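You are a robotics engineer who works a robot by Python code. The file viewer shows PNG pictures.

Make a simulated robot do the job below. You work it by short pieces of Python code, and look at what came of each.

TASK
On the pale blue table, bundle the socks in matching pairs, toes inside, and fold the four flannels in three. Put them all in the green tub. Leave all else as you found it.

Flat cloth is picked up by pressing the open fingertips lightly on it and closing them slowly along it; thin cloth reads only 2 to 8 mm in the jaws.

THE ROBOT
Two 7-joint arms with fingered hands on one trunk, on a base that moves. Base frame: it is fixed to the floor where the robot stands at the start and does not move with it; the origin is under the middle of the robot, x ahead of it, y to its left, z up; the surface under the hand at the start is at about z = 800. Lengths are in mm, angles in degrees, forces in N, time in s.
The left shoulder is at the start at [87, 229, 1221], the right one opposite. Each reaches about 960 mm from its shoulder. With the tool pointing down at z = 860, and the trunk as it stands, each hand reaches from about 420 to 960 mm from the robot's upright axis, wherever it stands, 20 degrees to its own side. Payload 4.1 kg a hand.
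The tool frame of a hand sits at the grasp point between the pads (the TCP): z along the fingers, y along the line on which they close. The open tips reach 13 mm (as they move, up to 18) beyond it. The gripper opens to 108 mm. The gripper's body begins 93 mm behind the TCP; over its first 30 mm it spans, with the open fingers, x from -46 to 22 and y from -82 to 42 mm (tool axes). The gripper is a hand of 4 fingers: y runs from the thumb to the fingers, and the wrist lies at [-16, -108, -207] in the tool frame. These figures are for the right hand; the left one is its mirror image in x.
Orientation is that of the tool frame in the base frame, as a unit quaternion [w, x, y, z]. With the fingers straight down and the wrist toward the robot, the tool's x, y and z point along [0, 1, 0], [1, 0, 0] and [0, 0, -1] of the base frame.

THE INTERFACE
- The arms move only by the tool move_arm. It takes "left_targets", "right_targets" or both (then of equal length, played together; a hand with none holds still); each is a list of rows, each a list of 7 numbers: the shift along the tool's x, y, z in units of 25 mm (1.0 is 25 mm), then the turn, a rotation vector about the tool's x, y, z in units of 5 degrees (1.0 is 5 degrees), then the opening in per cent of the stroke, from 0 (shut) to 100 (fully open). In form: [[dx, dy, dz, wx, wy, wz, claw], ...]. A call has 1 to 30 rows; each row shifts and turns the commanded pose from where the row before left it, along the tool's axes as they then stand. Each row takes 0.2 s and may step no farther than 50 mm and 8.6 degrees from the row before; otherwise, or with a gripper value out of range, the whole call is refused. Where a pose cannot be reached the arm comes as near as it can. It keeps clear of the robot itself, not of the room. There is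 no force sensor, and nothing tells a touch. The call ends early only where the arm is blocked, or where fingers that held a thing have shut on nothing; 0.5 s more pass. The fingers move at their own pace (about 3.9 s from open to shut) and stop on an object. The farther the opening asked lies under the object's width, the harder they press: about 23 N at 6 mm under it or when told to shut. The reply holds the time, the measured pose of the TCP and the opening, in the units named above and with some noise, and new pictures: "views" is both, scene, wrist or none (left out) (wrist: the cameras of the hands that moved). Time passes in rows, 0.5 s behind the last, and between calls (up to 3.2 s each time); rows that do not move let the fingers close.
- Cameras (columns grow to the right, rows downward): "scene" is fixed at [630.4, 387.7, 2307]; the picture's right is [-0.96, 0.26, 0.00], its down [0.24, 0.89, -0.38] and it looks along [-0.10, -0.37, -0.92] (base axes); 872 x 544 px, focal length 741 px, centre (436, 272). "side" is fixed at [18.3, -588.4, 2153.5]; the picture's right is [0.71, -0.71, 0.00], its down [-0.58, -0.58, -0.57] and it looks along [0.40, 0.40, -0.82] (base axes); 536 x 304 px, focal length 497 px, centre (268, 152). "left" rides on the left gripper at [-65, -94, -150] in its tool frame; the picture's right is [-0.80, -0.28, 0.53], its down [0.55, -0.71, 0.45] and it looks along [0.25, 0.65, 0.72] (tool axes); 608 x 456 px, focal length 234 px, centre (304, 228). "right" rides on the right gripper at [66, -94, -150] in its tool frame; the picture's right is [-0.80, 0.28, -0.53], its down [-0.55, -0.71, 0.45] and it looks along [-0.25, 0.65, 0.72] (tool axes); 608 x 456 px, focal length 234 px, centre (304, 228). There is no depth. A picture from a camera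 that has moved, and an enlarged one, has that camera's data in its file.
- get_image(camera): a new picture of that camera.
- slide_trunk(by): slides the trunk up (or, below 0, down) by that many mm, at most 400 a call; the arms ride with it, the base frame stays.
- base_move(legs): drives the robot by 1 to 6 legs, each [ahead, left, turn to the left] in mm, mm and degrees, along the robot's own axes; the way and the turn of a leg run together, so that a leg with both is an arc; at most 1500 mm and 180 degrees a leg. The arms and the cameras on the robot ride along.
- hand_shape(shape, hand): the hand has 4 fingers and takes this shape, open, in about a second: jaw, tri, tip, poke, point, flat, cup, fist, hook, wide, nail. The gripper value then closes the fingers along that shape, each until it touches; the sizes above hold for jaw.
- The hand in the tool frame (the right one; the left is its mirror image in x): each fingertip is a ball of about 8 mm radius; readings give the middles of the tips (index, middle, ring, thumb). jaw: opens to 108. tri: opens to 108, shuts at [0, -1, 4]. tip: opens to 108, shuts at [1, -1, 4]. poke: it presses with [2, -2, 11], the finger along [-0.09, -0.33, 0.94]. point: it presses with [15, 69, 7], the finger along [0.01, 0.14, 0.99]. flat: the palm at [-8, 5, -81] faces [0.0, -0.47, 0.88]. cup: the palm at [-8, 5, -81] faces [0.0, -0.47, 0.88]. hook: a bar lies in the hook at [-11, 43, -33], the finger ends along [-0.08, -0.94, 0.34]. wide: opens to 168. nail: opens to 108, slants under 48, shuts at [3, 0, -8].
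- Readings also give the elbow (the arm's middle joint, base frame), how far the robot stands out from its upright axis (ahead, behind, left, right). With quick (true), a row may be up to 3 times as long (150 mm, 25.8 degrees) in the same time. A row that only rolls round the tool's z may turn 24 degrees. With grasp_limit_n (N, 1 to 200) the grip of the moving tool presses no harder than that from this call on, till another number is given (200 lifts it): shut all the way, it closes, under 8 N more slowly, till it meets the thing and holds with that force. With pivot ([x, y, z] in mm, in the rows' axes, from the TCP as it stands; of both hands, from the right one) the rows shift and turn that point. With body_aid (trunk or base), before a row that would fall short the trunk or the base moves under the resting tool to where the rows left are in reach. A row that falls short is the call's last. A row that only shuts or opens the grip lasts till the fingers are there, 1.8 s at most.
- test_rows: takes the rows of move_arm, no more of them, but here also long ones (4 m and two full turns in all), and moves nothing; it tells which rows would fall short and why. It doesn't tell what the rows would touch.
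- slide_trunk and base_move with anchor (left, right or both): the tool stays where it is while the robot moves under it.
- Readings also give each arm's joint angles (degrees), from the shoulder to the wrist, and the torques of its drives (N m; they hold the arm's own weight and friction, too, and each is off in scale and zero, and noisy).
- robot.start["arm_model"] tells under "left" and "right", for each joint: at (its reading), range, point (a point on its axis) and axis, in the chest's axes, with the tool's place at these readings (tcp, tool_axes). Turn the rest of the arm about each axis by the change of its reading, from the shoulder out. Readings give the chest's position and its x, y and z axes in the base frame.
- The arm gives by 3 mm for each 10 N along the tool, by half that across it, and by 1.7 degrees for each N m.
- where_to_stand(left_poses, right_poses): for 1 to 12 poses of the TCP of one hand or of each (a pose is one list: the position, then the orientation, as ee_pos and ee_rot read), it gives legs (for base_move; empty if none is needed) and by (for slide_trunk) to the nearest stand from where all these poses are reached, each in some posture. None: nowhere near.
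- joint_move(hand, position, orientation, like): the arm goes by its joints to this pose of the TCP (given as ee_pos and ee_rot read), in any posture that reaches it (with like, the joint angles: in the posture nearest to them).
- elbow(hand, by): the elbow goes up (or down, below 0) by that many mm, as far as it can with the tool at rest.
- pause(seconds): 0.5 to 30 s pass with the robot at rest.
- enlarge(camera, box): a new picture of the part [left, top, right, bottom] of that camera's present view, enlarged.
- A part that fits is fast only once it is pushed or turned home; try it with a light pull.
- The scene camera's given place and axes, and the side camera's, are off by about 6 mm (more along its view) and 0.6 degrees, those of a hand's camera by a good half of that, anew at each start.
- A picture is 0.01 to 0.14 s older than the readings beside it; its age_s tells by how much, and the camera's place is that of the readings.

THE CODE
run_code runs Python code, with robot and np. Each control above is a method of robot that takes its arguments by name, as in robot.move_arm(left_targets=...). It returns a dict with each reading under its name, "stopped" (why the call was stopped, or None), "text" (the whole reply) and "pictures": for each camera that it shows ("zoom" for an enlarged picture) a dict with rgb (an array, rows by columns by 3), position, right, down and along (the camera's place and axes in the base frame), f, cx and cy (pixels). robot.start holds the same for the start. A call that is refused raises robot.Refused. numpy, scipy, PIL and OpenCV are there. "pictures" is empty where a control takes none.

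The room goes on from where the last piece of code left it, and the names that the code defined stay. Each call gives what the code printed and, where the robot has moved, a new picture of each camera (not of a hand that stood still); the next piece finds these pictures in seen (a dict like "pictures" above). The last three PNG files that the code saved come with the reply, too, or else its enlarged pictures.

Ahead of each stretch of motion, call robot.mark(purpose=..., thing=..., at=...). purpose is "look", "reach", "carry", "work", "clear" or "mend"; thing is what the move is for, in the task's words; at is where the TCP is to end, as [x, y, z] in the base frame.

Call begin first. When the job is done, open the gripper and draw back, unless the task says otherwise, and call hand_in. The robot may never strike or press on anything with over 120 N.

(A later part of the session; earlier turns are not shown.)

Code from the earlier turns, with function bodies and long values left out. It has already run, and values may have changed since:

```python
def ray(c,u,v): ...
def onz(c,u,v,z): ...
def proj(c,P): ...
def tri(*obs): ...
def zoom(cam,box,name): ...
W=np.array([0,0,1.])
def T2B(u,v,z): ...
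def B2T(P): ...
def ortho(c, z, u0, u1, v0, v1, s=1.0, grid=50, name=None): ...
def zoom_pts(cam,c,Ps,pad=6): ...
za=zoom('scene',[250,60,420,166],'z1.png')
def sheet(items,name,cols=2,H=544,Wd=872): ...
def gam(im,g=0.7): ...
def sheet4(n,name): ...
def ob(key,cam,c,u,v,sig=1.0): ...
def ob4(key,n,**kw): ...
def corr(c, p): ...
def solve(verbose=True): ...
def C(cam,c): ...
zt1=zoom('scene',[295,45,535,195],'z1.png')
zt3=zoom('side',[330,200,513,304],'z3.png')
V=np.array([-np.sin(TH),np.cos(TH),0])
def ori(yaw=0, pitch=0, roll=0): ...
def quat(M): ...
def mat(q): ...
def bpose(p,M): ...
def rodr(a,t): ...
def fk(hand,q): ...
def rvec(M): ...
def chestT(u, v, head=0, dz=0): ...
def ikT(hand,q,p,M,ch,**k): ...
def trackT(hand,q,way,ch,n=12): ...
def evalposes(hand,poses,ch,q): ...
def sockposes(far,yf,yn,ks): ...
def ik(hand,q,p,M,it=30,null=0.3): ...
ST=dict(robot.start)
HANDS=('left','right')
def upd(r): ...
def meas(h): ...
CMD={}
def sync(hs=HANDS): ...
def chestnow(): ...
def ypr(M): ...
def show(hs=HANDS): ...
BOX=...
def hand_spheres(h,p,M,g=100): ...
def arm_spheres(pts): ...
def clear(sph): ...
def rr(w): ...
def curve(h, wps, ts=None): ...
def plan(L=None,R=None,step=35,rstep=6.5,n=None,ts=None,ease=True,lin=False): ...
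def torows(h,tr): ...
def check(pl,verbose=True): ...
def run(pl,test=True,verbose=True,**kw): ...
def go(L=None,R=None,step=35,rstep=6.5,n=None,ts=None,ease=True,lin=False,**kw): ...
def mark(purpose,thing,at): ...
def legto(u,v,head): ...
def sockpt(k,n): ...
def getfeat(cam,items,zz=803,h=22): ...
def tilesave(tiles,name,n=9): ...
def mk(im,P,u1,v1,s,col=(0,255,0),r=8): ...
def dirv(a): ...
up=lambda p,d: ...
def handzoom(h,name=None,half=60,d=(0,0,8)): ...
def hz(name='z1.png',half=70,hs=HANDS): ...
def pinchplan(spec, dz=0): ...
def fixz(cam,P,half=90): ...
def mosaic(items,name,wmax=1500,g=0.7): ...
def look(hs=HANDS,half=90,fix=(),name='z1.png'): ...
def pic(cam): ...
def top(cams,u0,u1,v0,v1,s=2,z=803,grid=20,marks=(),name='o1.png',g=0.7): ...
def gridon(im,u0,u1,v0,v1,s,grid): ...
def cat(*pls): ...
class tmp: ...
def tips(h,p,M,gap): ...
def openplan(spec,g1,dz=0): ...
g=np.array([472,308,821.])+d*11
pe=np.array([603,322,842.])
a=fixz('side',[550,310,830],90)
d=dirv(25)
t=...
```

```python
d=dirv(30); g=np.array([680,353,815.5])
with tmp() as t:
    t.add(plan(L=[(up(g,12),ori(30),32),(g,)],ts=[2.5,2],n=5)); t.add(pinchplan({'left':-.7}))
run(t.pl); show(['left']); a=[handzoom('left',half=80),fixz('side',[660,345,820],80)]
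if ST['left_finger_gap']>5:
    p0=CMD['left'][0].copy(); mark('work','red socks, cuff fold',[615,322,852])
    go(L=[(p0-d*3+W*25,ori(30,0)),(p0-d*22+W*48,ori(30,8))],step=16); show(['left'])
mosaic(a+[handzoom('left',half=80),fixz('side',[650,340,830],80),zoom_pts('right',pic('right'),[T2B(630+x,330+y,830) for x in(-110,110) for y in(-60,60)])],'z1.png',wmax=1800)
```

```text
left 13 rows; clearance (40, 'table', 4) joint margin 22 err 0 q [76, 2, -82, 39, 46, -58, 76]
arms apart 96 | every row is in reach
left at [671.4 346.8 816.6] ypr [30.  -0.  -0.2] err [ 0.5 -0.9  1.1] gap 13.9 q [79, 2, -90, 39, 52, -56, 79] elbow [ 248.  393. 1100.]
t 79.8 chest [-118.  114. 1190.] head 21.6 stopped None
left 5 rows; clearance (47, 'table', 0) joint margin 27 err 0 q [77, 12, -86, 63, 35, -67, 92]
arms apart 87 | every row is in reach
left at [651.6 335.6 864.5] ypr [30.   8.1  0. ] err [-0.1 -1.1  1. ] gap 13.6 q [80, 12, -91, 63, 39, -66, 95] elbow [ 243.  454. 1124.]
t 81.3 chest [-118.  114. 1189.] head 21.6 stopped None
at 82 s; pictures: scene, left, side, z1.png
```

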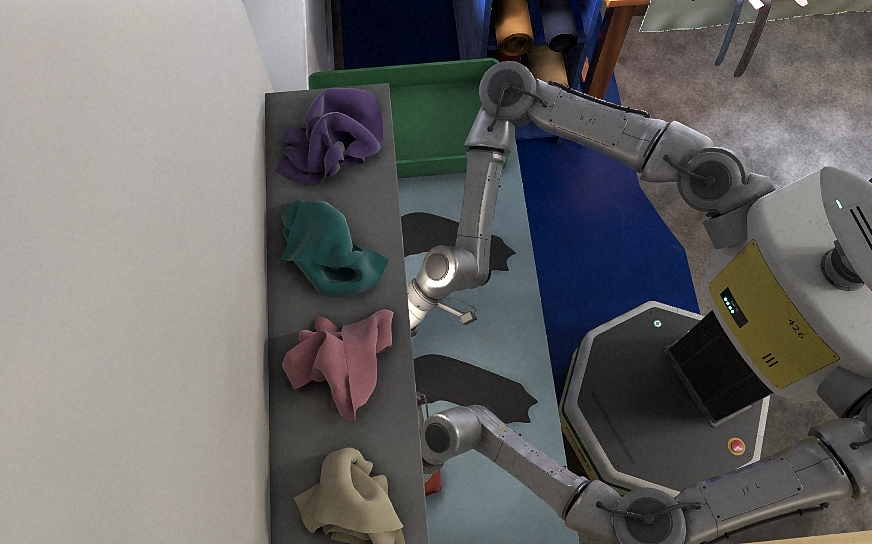

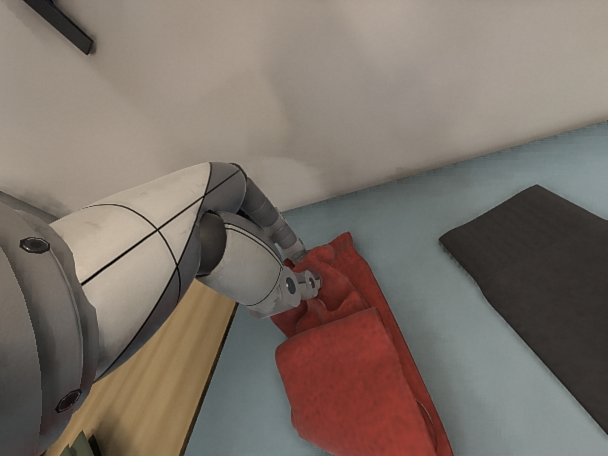

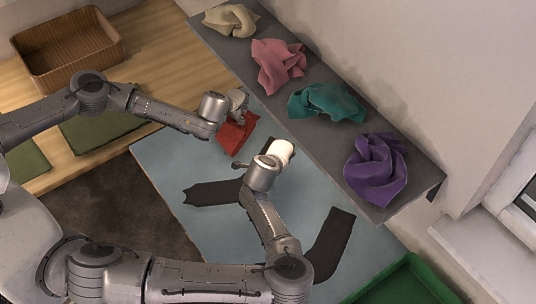

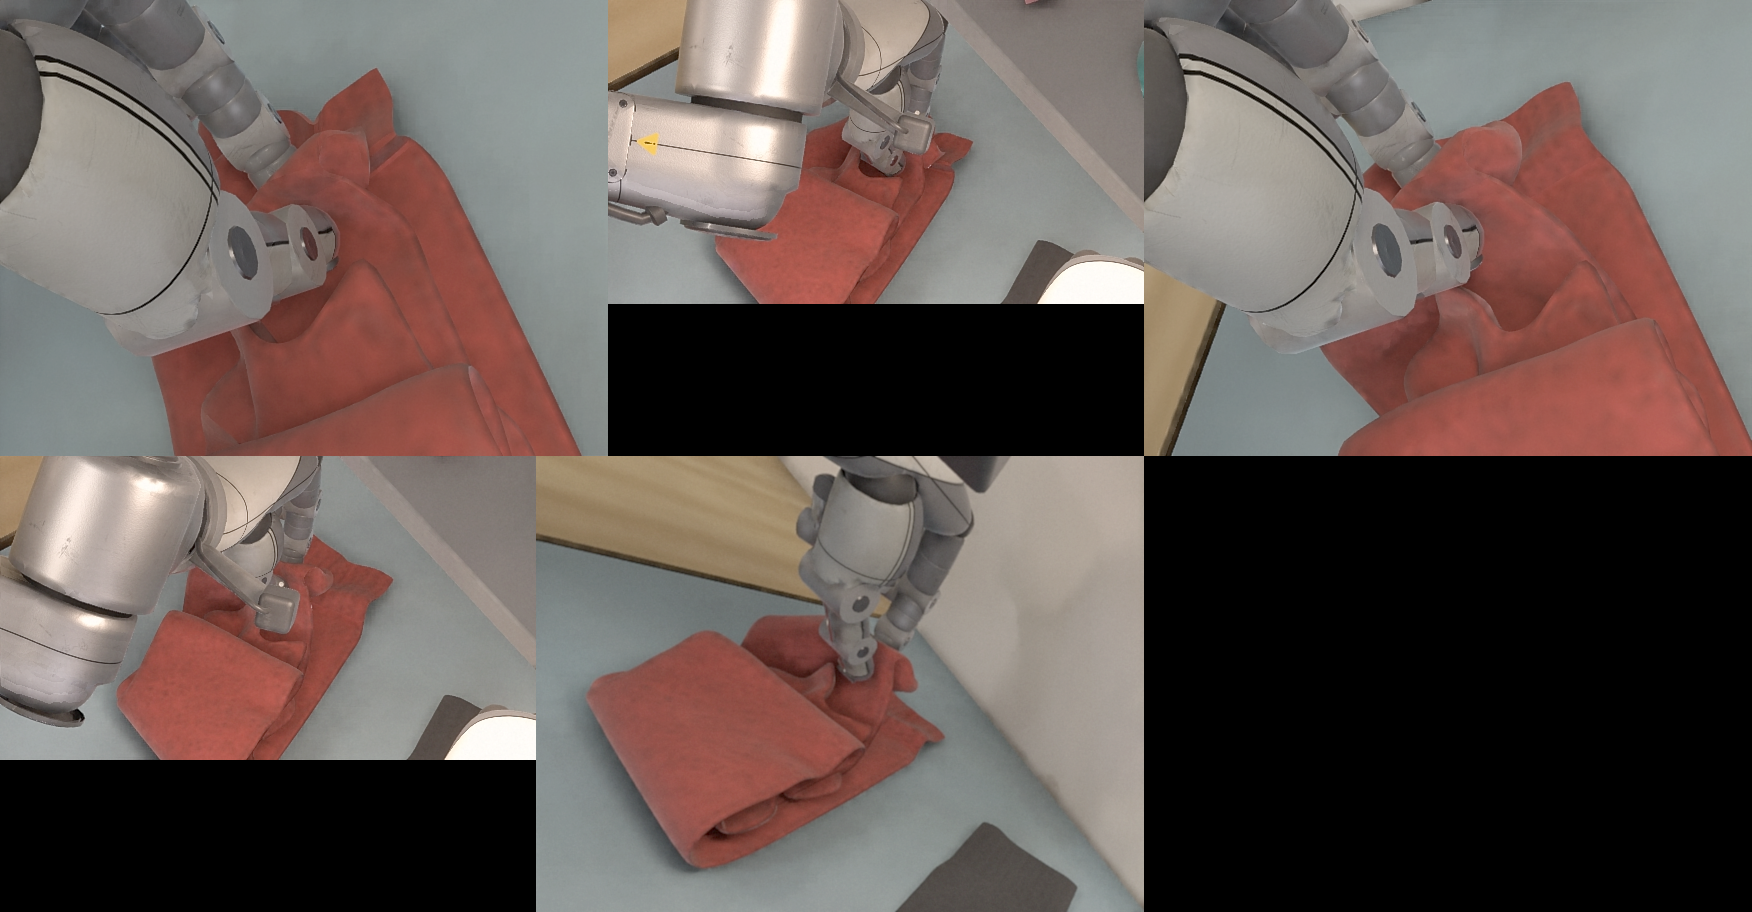

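```python
pe=np.array([603,320,858.])
with tmp() as t:
    t.add(plan(L=[([625,327,868],ori(30,18)),(pe,ori(30,26))],step=14))
    t.add(plan(L=[(pe+W*4-d*4,None,24)],n=5,ease=False))
run(t.pl); a=[zoom_pts('right',pic('right'),[T2B(630+x,330+y,830) for x in(-110,110) for y in(-60,60)])]
mark('reach','lower red cuff',[690,357,813])
go(L=[(pe+W*35-d*4,ori(30,18),30),([655,342,888],ori(30,5),36),([688,357,858],ori(30,0),36)],step=25); show(['left'])
top(['left','side','right'],500,770,220,440,s=2.4,z=804,name='o1.png')
mosaic(a+[fixz('side',[640,340,820],90),zoom_pts('right',pic('right'),[T2B(630+x,330+y,820) for x in(-110,110) for y in(-60,60)])],'z1.png',wmax=1800)
```

```text
left 11 rows; clearance (77, 'table', 6) joint margin 34 err 0 q [64, 14, -82, 79, 2, -81, 100]
arms apart 62 | every row is in reach
left 8 rows; clearance (43, 'shelf', 5) joint margin 24 err 0 q [80, 1, -81, 33, 51, -58, 70]
arms apart 51 | every row is in reach
left at [688.4 355.9 859. ] ypr [29.8  0.   0. ] err [ 0.4 -1.1  1. ] gap 40.1 q [82, 1, -87, 34, 56, -57, 72] elbow [ 254.  380. 1120.]
t 86.1 chest [-118.  113. 1188.] head 21.6 stopped None
at 86 s; pictures: scene, left, side, o1.png, z1.png
```

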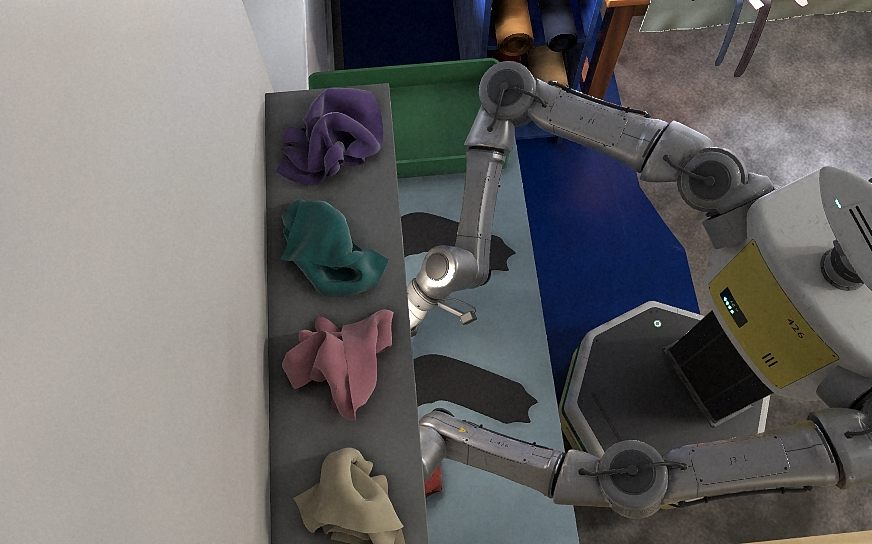

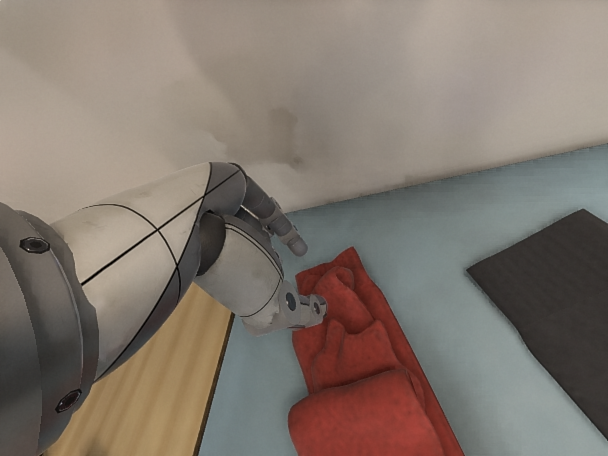

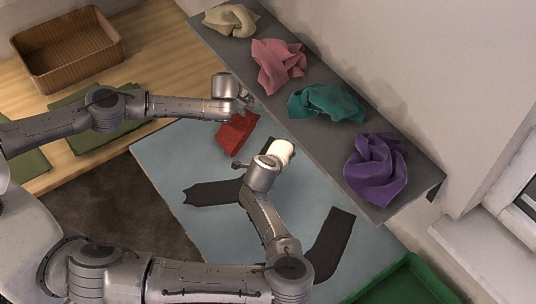

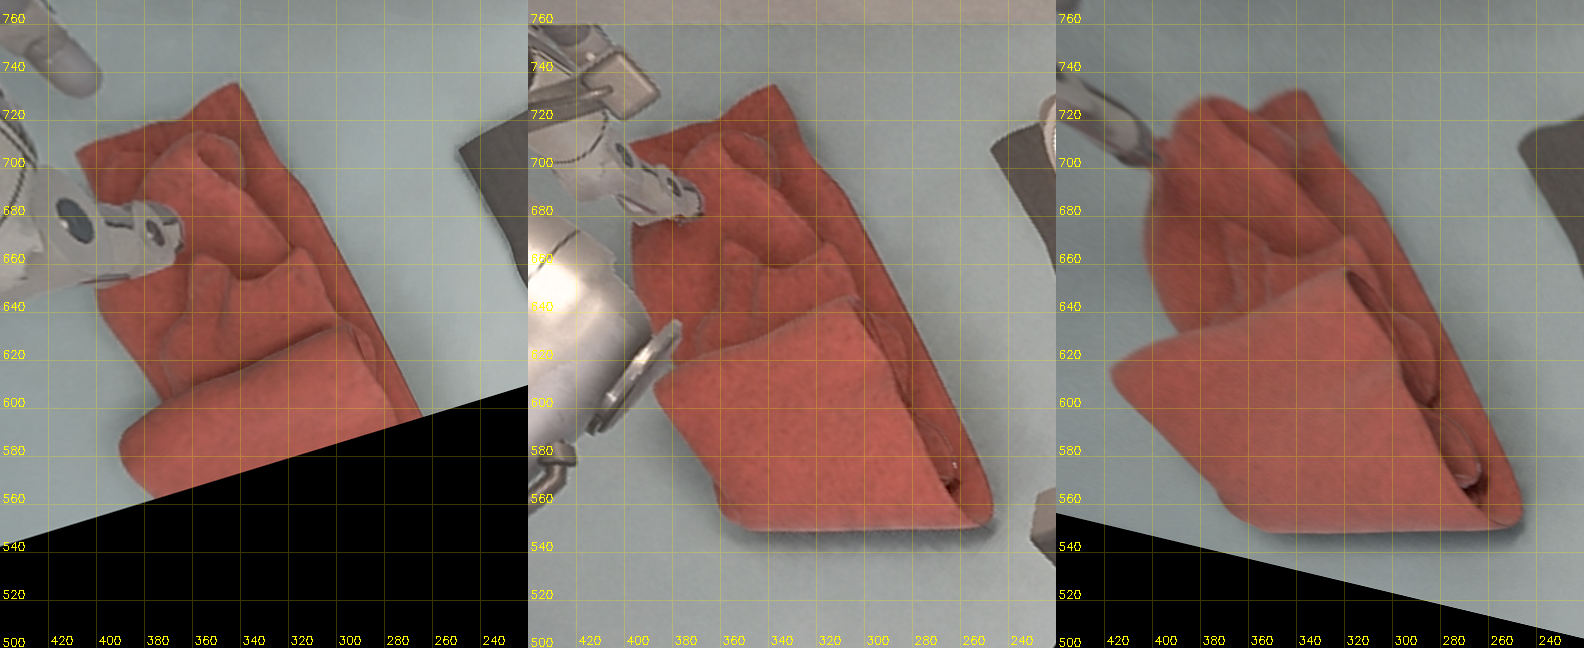

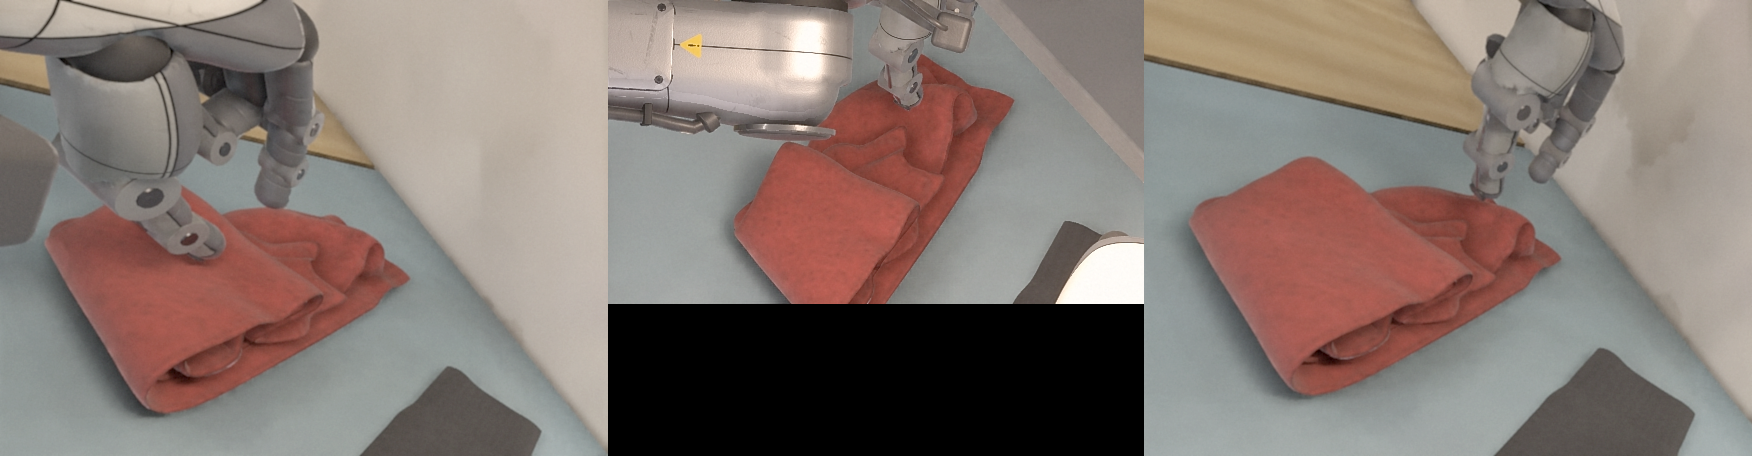

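```python
g=np.array([563.5,306,823.5]); mark('reach','red socks, heel end',g)
pl=plan(L=[([620,385,900],ori(20,5),42),([450,400,915],ori(-10,5),42),([370,370,910],ori(-25,5),42)],
        R=[([610,100,905],ori(28,16),44),([570,170,895],ori(20,20),44),([557,290,865],ori(12,22),44)],step=35)
run(pl); 
with tmp() as t:
    t.add(plan(R=[(up(g,14)-dirv(12)*3,),(g,)],ts=[3,2],n=6)); t.add(pinchplan({'right':.35},dz=-3))
run(t.pl); show(); print(ST['right_fingertips'])
mosaic([handzoom('right',half=90),fixz('side',[600,320,820],90),fixz('scene',[560,320,820],110)],'z1.png')
```

```text
left 13 rows; clearance (44, 'shelf', 1) joint margin 14 err 0 q [65, 58, -81, 130, 37, -49, 55]
right 13 rows; clearance (76, 'shelf', 0) joint margin 24 err 0 q [52, 33, -72, 103, -1, -86, 92]
arms apart -18 | every row is in reach
right 16 rows; clearance (42, 'table', 5) joint margin 30 err 0 q [45, 26, -66, 93, -8, -79, 87]
arms apart -27 | every row is in reach
left at [370.7 371.2 910.6] ypr [-24.5   4.9  -0.1] err [0.7 1.2 0.6] gap 46.1 q [74, 59, -92, 130, 33, -45, 65] elbow [  64.  694. 1189.]
right at [569.9 307.7 821.7] ypr [13.4 22.6  0.8] err [-1.   0.2  1.2] gap 16.7 q [55, 33, -81, 96, -1, -77, 102] elbow [ 389.  -94. 1017.]
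t 93.7 chest [-119.  116. 1189.] head 21.6 stopped None
[[0.4, 11.5, 2.8], [-9.5, -2.7, -63.9], [-27.2, -4.3, -70.9], [1.4, -11.0, 1.9]]
at 94 s; pictures: scene, right, left, side, z1.png
```

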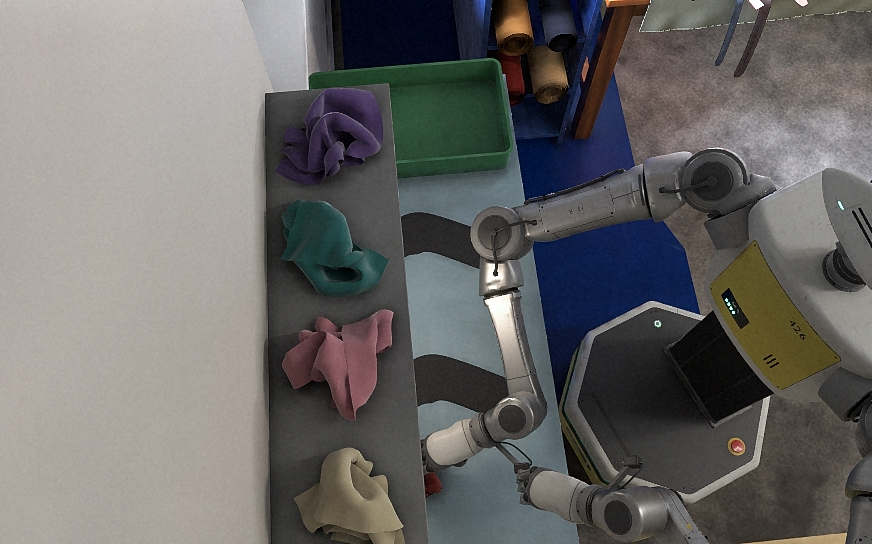

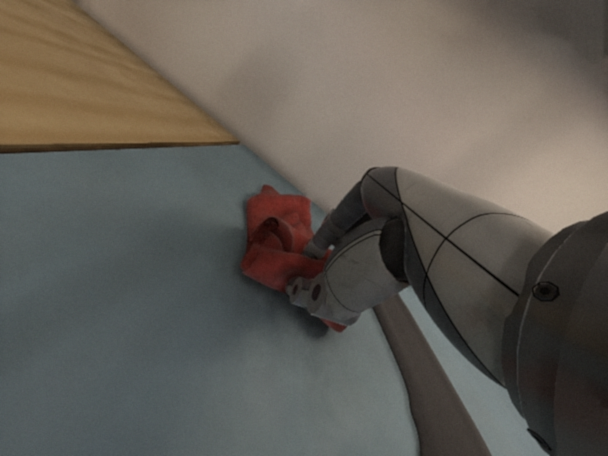

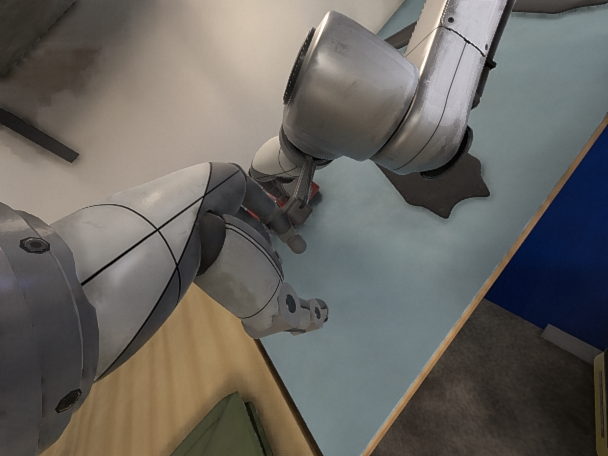

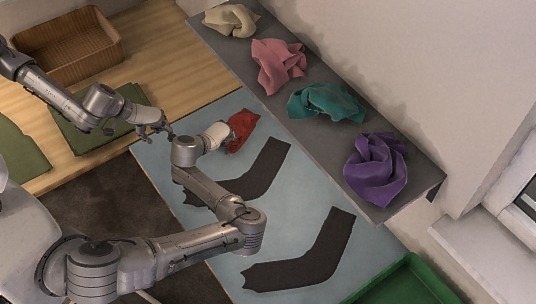

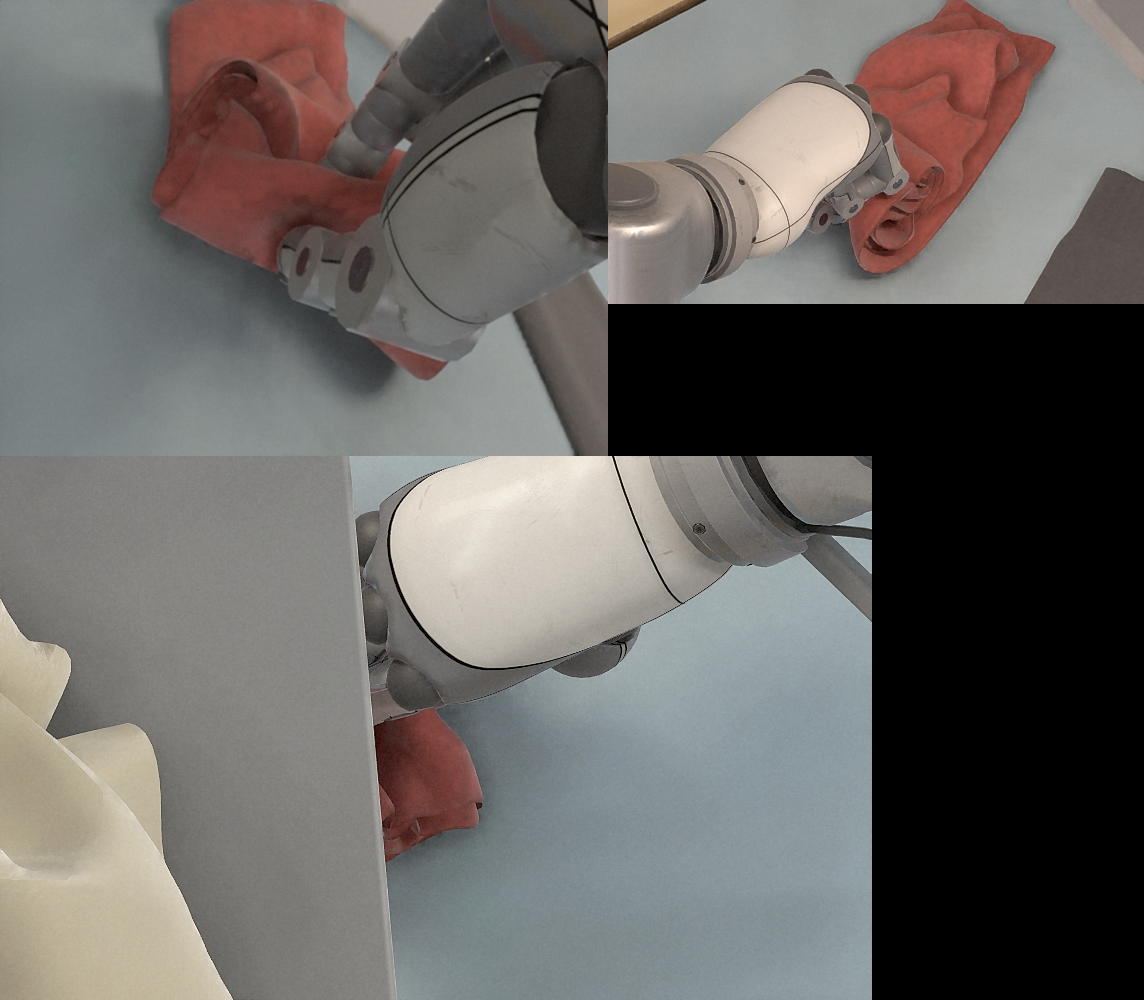

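```python
def check(pl,verbose=True,minsep=8,minclear=12):
    ch=chestnow(); S={}; bad=False
    for h in HANDS:
        q=np.array(ST[h+'_joint angles']); worst=(1e9,None,0); mg=1e9; em=0; S[h]=[]
        for i,(p,M,g) in enumerate(pl.get(h,[CMD[h]])):
            q,e1,e2,m,pts=ikT(h,q,p,M,ch,it=3,null=.08); sp=hand_spheres(h,p,M,g)+arm_spheres(pts); S[h].append(sp); d,nm=clear(sp)
            if d<worst[0]: worst=(round(d),nm,i)
            mg=min(mg,m); em=max(em,e1)
        if h in pl and worst[0]<minclear: bad=True
        if (verbose or bad) and h in pl: print(h,len(pl[h]),'rows; clearance',worst,'joint margin',round(mg),'err',round(em),'q',q.round().astype(int).tolist())
    n=max(len(s) for s in S.values()); ds=[]
    for i in range(n):
        a=S['left'][min(i,len(S['left'])-1)]; b=S['right'][min(i,len(S['right'])-1)]
        ds.append(min(np.linalg.norm(c-d)-r-s for c,r in a for d,s in b))
    dm=min(ds); bad|=dm<minsep
    rows={h+'_targets':torows(h,tr)[:30] for h,tr in pl.items()}
    t=robot.test_rows(**rows); msg=[l for l in t['text'].split('\n') if 'fingertips at the last' not in l]; bad|=any('would fall short: row' in l for l in msg)
    if verbose or bad: print('arms apart',round(dm),'at',int(np.argmin(ds)),'|',' | '.join(msg),'(first 30 only)' if n>30 else '')
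    return not bad
def run(pl,test=True,verbose=True,minsep=8,minclear=12,**kw):
    if test and not check(pl,verbose,minsep,minclear): raise RuntimeError('plan not safe; nothing moved')
    n=len(next(iter(pl.values())))
    for a in range(0,n,30):
        r=upd(robot.move_arm(**{h+'_targets':torows(h,tr[a:a+30]) for h,tr in pl.items()},**kw))
        for h,tr in pl.items(): CMD[h]=list(tr[a:a+30][-1])
        if r['stopped']: print('STOPPED',r['text'].split('\n')[-1]); sync(); raise RuntimeError(r['stopped'])
    return r
pe=np.array([680,368,853.]); mark('work','red socks, last fold',pe)
pl=plan(R=[([578,311,850],ori(15,20)),([598,321,875],ori(20,15)),([628,338,883],ori(25,8))],step=14)
n=len(pl['right']); pl['left']=plan(L=[([350,420,920],ori(-25,3),42)],n=4,ease=False)['left']; pl['left']+=[pl['left'][-1]]*(n-4)
run(pl,minsep=-25); show()
mosaic([handzoom('right',half=100),fixz('side',[640,340,830],90),zoom_pts('left',pic('left'),[T2B(640+x,340+y,830) for x in(-90,90) for y in(-60,60)])],'z1.png',wmax=1800)
```

```text
left 9 rows; clearance (140, 'table', 0) joint margin 13 err 0 q [74, 67, -92, 131, 40, -40, 56]
right 9 rows; clearance (50, 'table', 0) joint margin 36 err 0 q [67, 34, -75, 87, 30, -64, 77]
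arms apart -5 at 0 | every row is in reach 
left at [350.  419.7 920.7] ypr [-25.1   3.   -0.2] err [ 0.  -0.3  0.7] gap 45.2 q [76, 67, -94, 132, 39, -40, 58] elbow [  23.  713. 1219.]
right at [628.8 337.9 883. ] ypr [24.8  8.1  0.3] err [ 0.8 -0.1 -0. ] gap 16.3 q [68, 36, -77, 88, 30, -63, 79] elbow [ 422.  -73. 1099.]
t 96.3 chest [-119.  116. 1189.] head 21.6 stopped None
at 97 s; pictures: scene, right, left, side, z1.png
```

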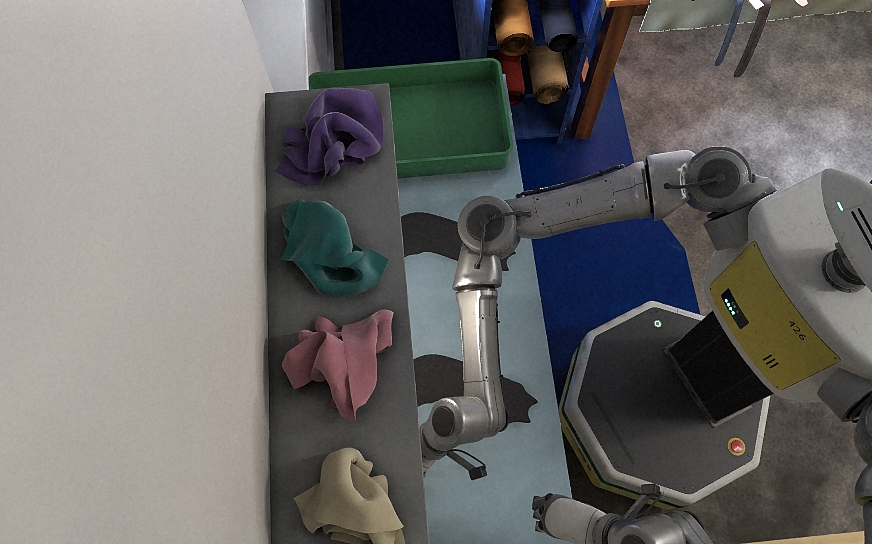

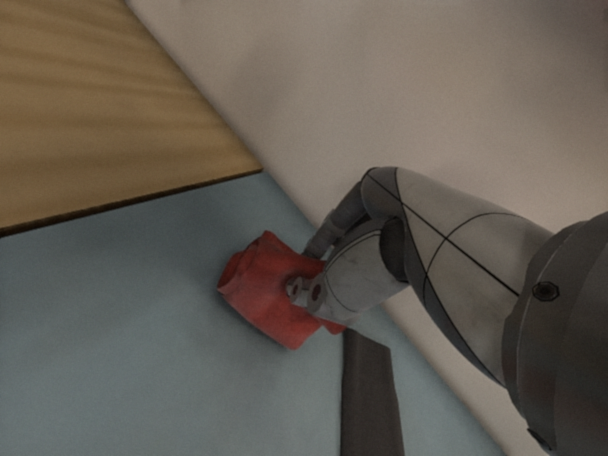

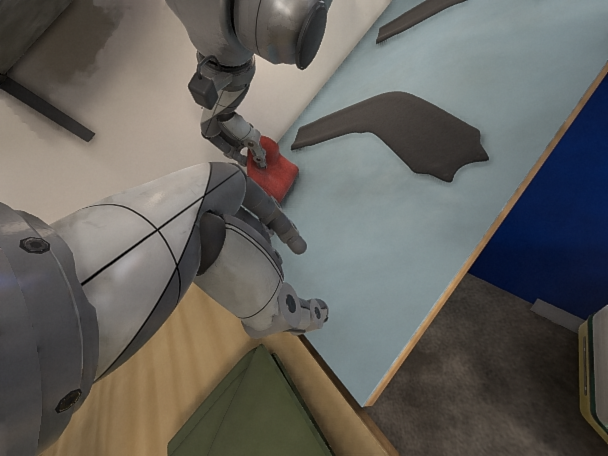

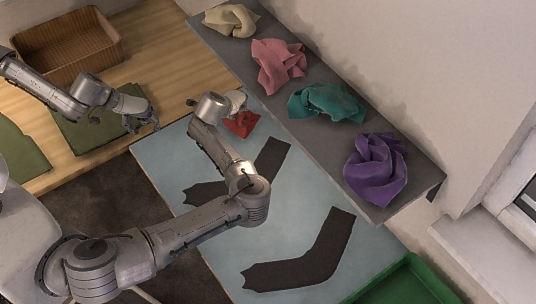

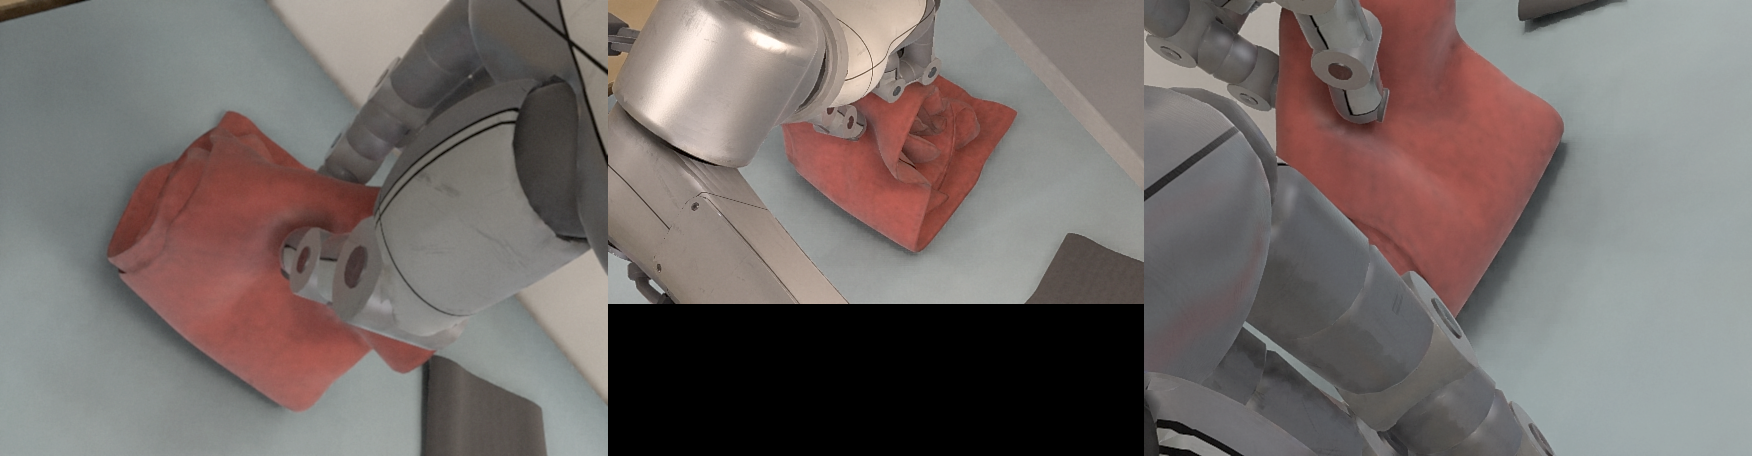

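```python
go(R=[([652,352,874],ori(28,2)),([672,364,850],ori(30,-5))],step=12); show(['right'])
top(['right','side','left'],540,770,250,440,s=2.4,z=804,name='o1.png')
mosaic([handzoom('right',half=100),fixz('side',[660,350,830],90),zoom_pts('left',pic('left'),[T2B(660+x,350+y,830) for x in(-90,90) for y in(-60,60)])],'z1.png',wmax=1800)
```

```text
right 7 rows; clearance (46, 'shelf', 4) joint margin 46 err 0 q [74, 23, -78, 59, 57, -55, 52]
arms apart 82 at 0 | every row is in reach 
right at [673.  363.7 849.6] ypr [30.2 -5.   0.2] err [ 1.  -0.3 -0.4] gap 16.3 q [74, 25, -77, 60, 57, -55, 52] elbow [ 414.   12. 1113.]
t 98.5 chest [-119.  116. 1189.] head 21.6 stopped None
at 99 s; pictures: scene, right, side, o1.png, z1.png
```

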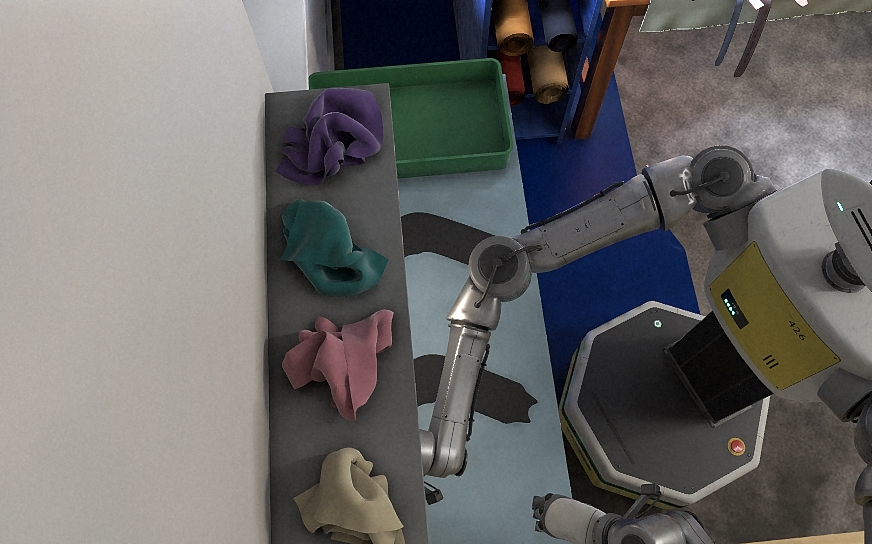

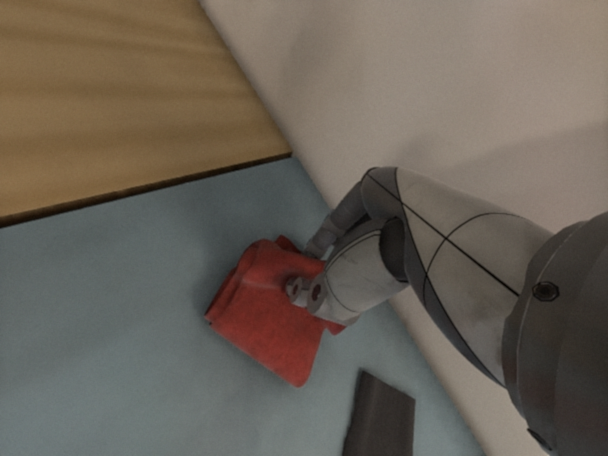

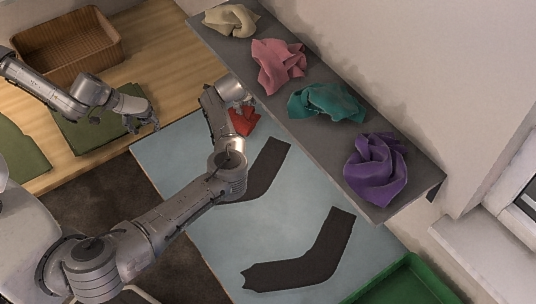

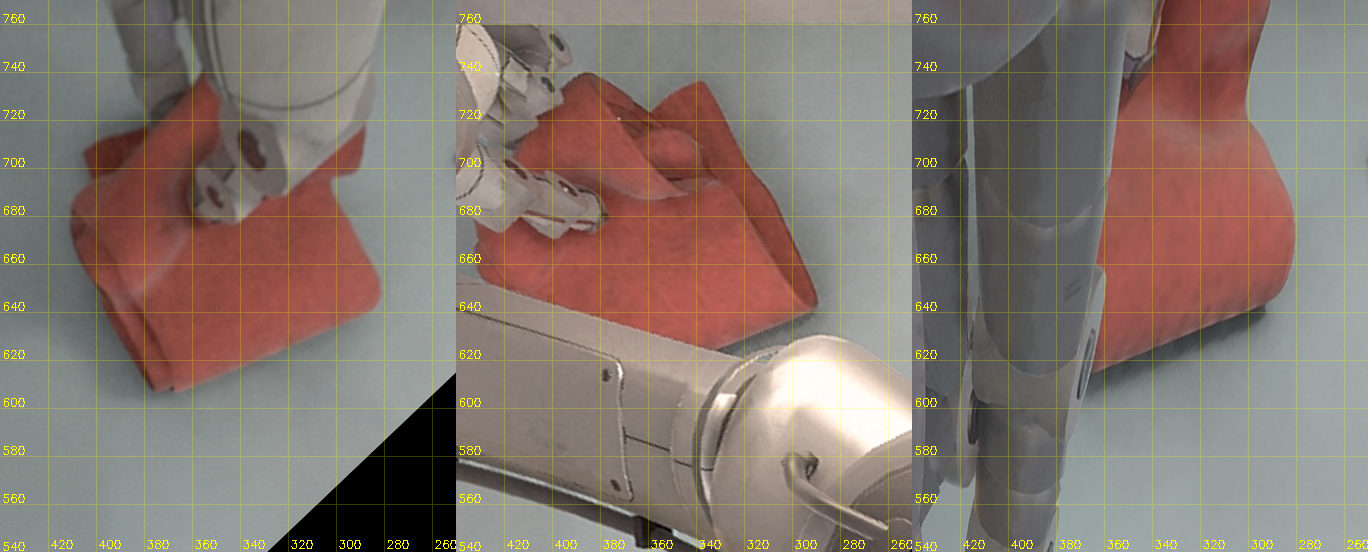

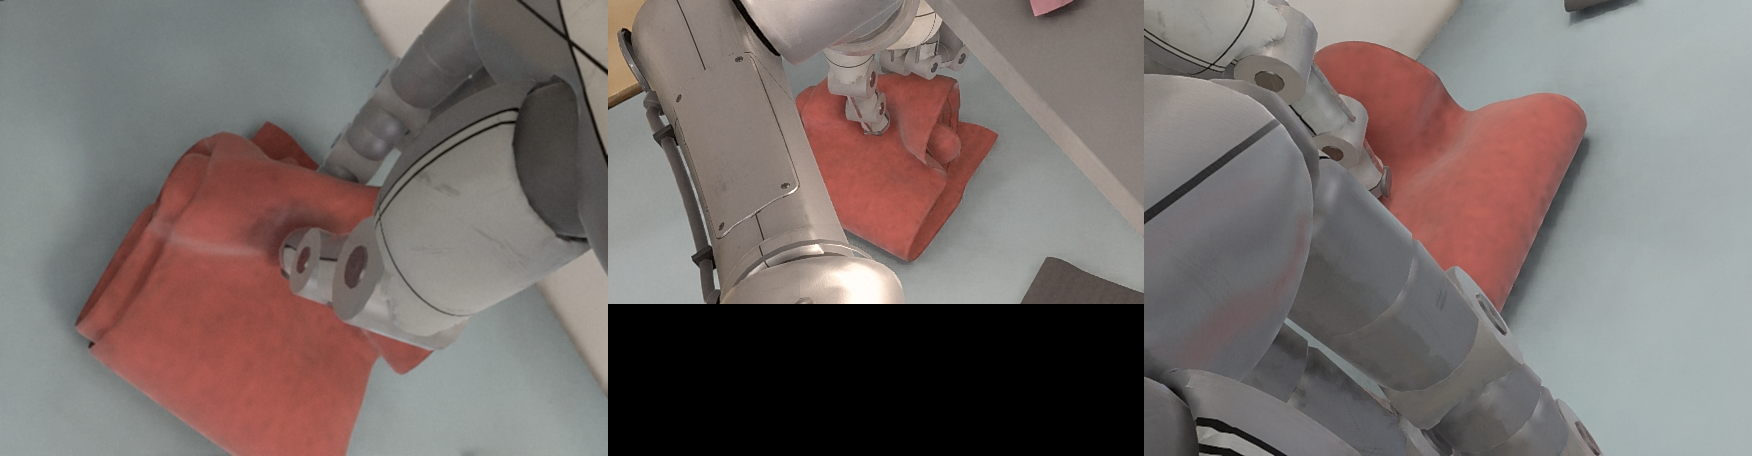

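```python
d=dirv(30); pe=CMD['right'][0].copy(); mark('clear','red sock bundle',[665,358,905])
with tmp() as t:
    t.add(plan(R=[(pe+d*26+W*1,ori(30,-3),30)],n=6,ease=False))
    t.add(plan(R=[(pe+d*22+W*32,ori(30,4),60),([668,358,900],ori(30,12),90)],n=6))
run(t.pl); show(['right'])
top(['right','side','left'],540,770,250,440,s=2.4,z=820,name='o1.png')
mosaic([zoom_pts('right',pic('right'),[T2B(665+x,355+y,820) for x in(-70,70) for y in(-70,70)]),fixz('side',[660,350,830],90),zoom_pts('left',pic('left'),[T2B(660+x,350+y,830) for x in(-90,90) for y in(-60,60)])],'z1.png',wmax=1800)
```

```text
right 12 rows; clearance (37, 'wall', 6) joint margin 42 err 0 q [69, 33, -75, 79, 30, -54, 71]
arms apart 106 at 11 | every row is in reach 
right at [668.7 358.1 899.8] ypr [29.8 12.  -0. ] err [ 0.7  0.1 -0.2] gap 101.3 q [69, 34, -77, 80, 31, -53, 72] elbow [ 423.  -56. 1106.]
t 101.5 chest [-119.  116. 1189.] head 21.6 stopped None
at 101 s; pictures: scene, right, side, o1.png, z1.png
```

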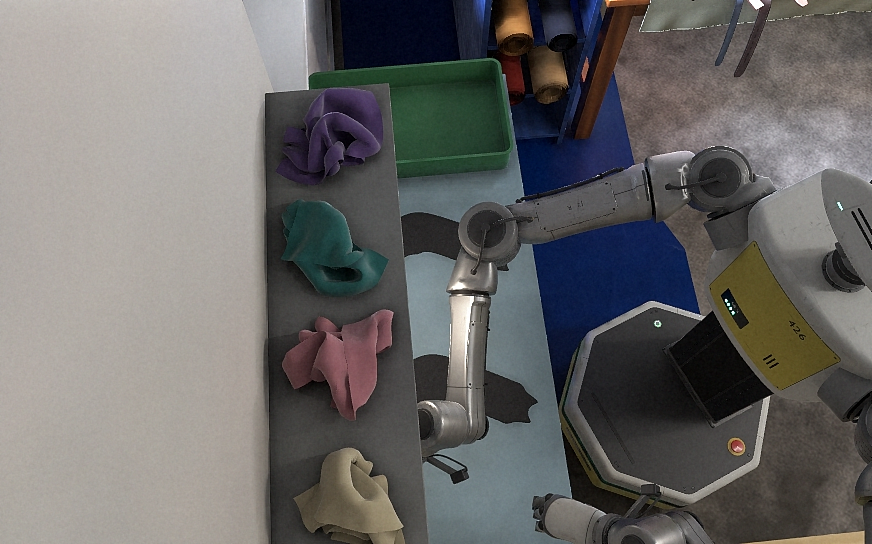

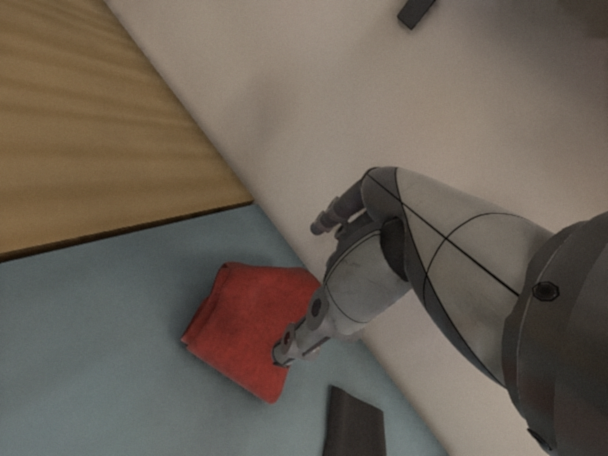

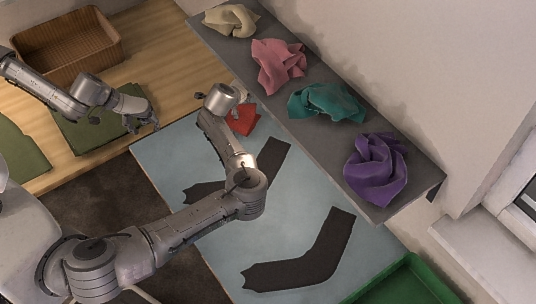

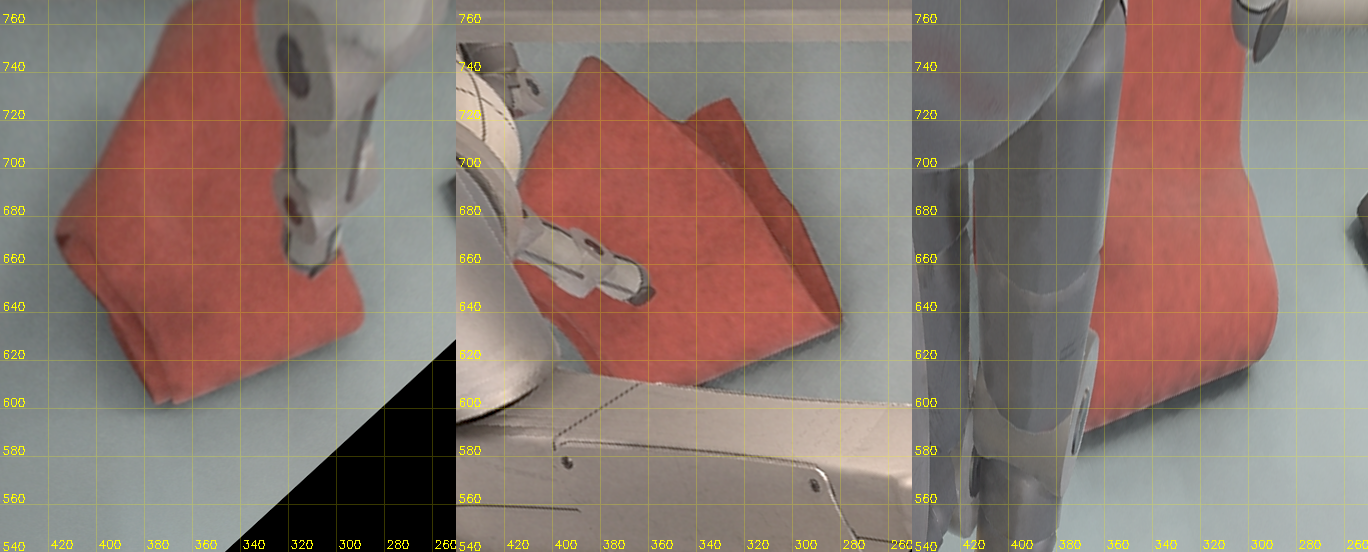

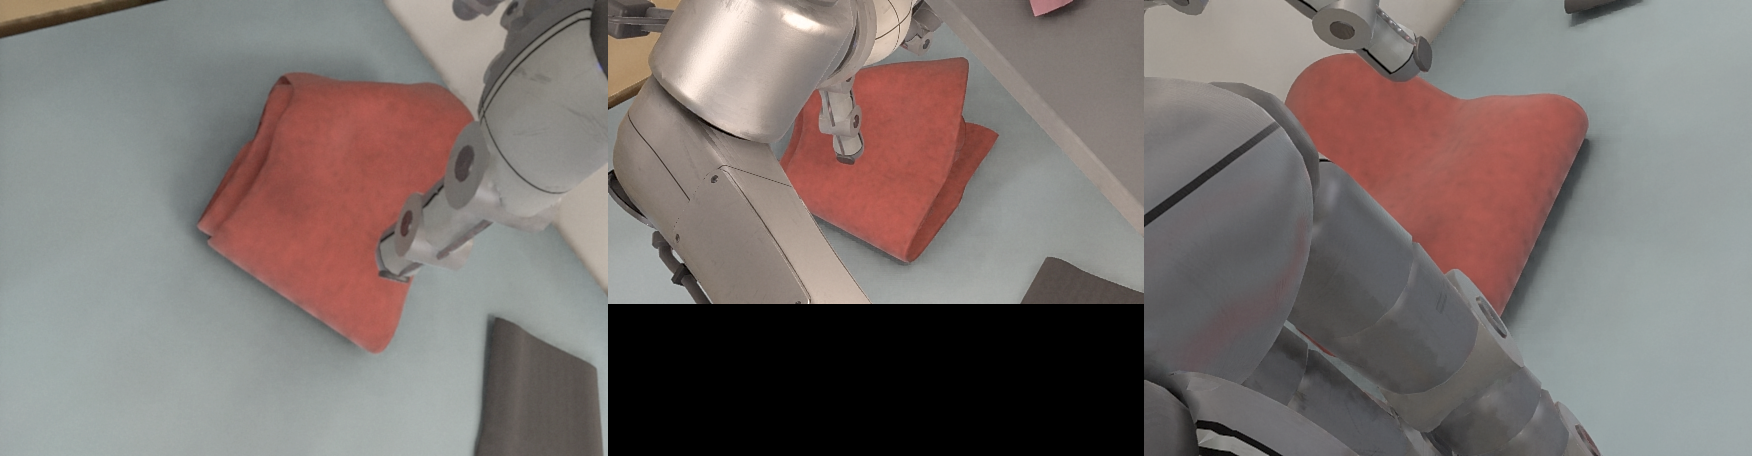

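```python
def plane(c,p,q):
    a,d1=ray(c,*p); _,d2=ray(c,*q); n=np.cross(d1,d2); n/=np.linalg.norm(n); return n,n@a
def lineV(obs,v):
    A=[V];b=[v]
    for c,p,q in obs: n,k=plane(c,p,q); A.append(n); b.append(k)
    return B2T(np.linalg.lstsq(np.array(A),np.array(b),rcond=None)[0]).round()
print('sill front',lineV([(C('scene',za),(290,10),(292,140)),(C('side',zt3),(296,630-544),(500,830-544))],-450))
print('sill end',[B2T(onz(C('side',zt3),287,633-544,z)).round() for z in (900,950,1000)])
print('tub far rim',lineV([(C('scene',zt1),(50,130),(51,158)),(C('side',zt3),(255,703-544),(388,843-544))],-450))
c1=C('scene',zt1); c3=C('side',zt3)
print('floor far-left corner',B2T(onz(c3,228,745-544,805)),'floor near-right',B2T(onz(c1,712,130,805)),'near',B2T(onz(c1,762,370,805)))
```

```text
sill front [ 746. -450. 1072.]
sill end [array([ 835., -332.,  900.]), array([ 806., -342.,  950.]), array([ 777., -351., 1000.])]
tub far rim [ 770. -450.  879.]
floor far-left corner [ 754.53363337 -365.44336048  805.        ] floor near-right [ 339.99725062 -594.66044589  805.        ] near [ 329.76920945 -407.45786091  805.        ]
at 101 s; pictures: none, as the robot has not moved
```

```python
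BOX['sill']=([744,-1500,1020],[810,-355,1080])
for k in('tubL','tubR','tubN','tubF'): BOX[k][1][2]=886
mark('reach','red sock bundle',[670,352,812])
r=upd(robot.hand_shape(shape='wide',hand='right')); CMD['right'][2]=100; print(ST['right_fingertips'],ST['right_finger_gap'])
go(R=[([669,350,868],ori(24,3),78),([669,348,830],ori(22,0),78)],n=7); show(['right']); print(ST['right_fingertips'])
def tipsnow(h):
    p,M=meas(h); return np.array(ST[h+'_fingertips'])@M.T+p
print(tipsnow('right').round())
mosaic([handzoom('right',half=120),fixz('side',[660,350,830],100),zoom_pts('left',pic('left'),[T2B(660+x,350+y,830) for x in(-90,90) for y in(-60,60)])],'z1.png',wmax=1800)
```

```text
[[8.0, 89.8, -17.1], [-10.6, 88.3, -16.0], [-28.3, 87.0, -18.7], [-10.0, -89.3, -14.0]] 156.2
right 7 rows; clearance (46, 'shelf', 1) joint margin 49 err 0 q [70, 26, -77, 66, 43, -57, 68]
arms apart 107 at 0 | every row is in reach 
right at [669.2 347.9 830.1] ypr [22.1  0.   0.2] err [ 0.2 -0.1  0.1] gap 127.0 q [70, 27, -78, 68, 43, -56, 69] elbow [ 414.  -15. 1091.]
t 104.5 chest [-119.  116. 1188.] head 21.6 stopped None
[[7.8, 66.9, -1.1], [-9.5, 72.1, -2.5], [-26.5, 73.5, -6.6], [-8.3, -63.0, 0.2]]
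[[728. 380. 831.]
 [740. 366. 833.]
 [747. 351. 837.]
 [614. 316. 830.]]
at 105 s; pictures: scene, right, side, z1.png
```

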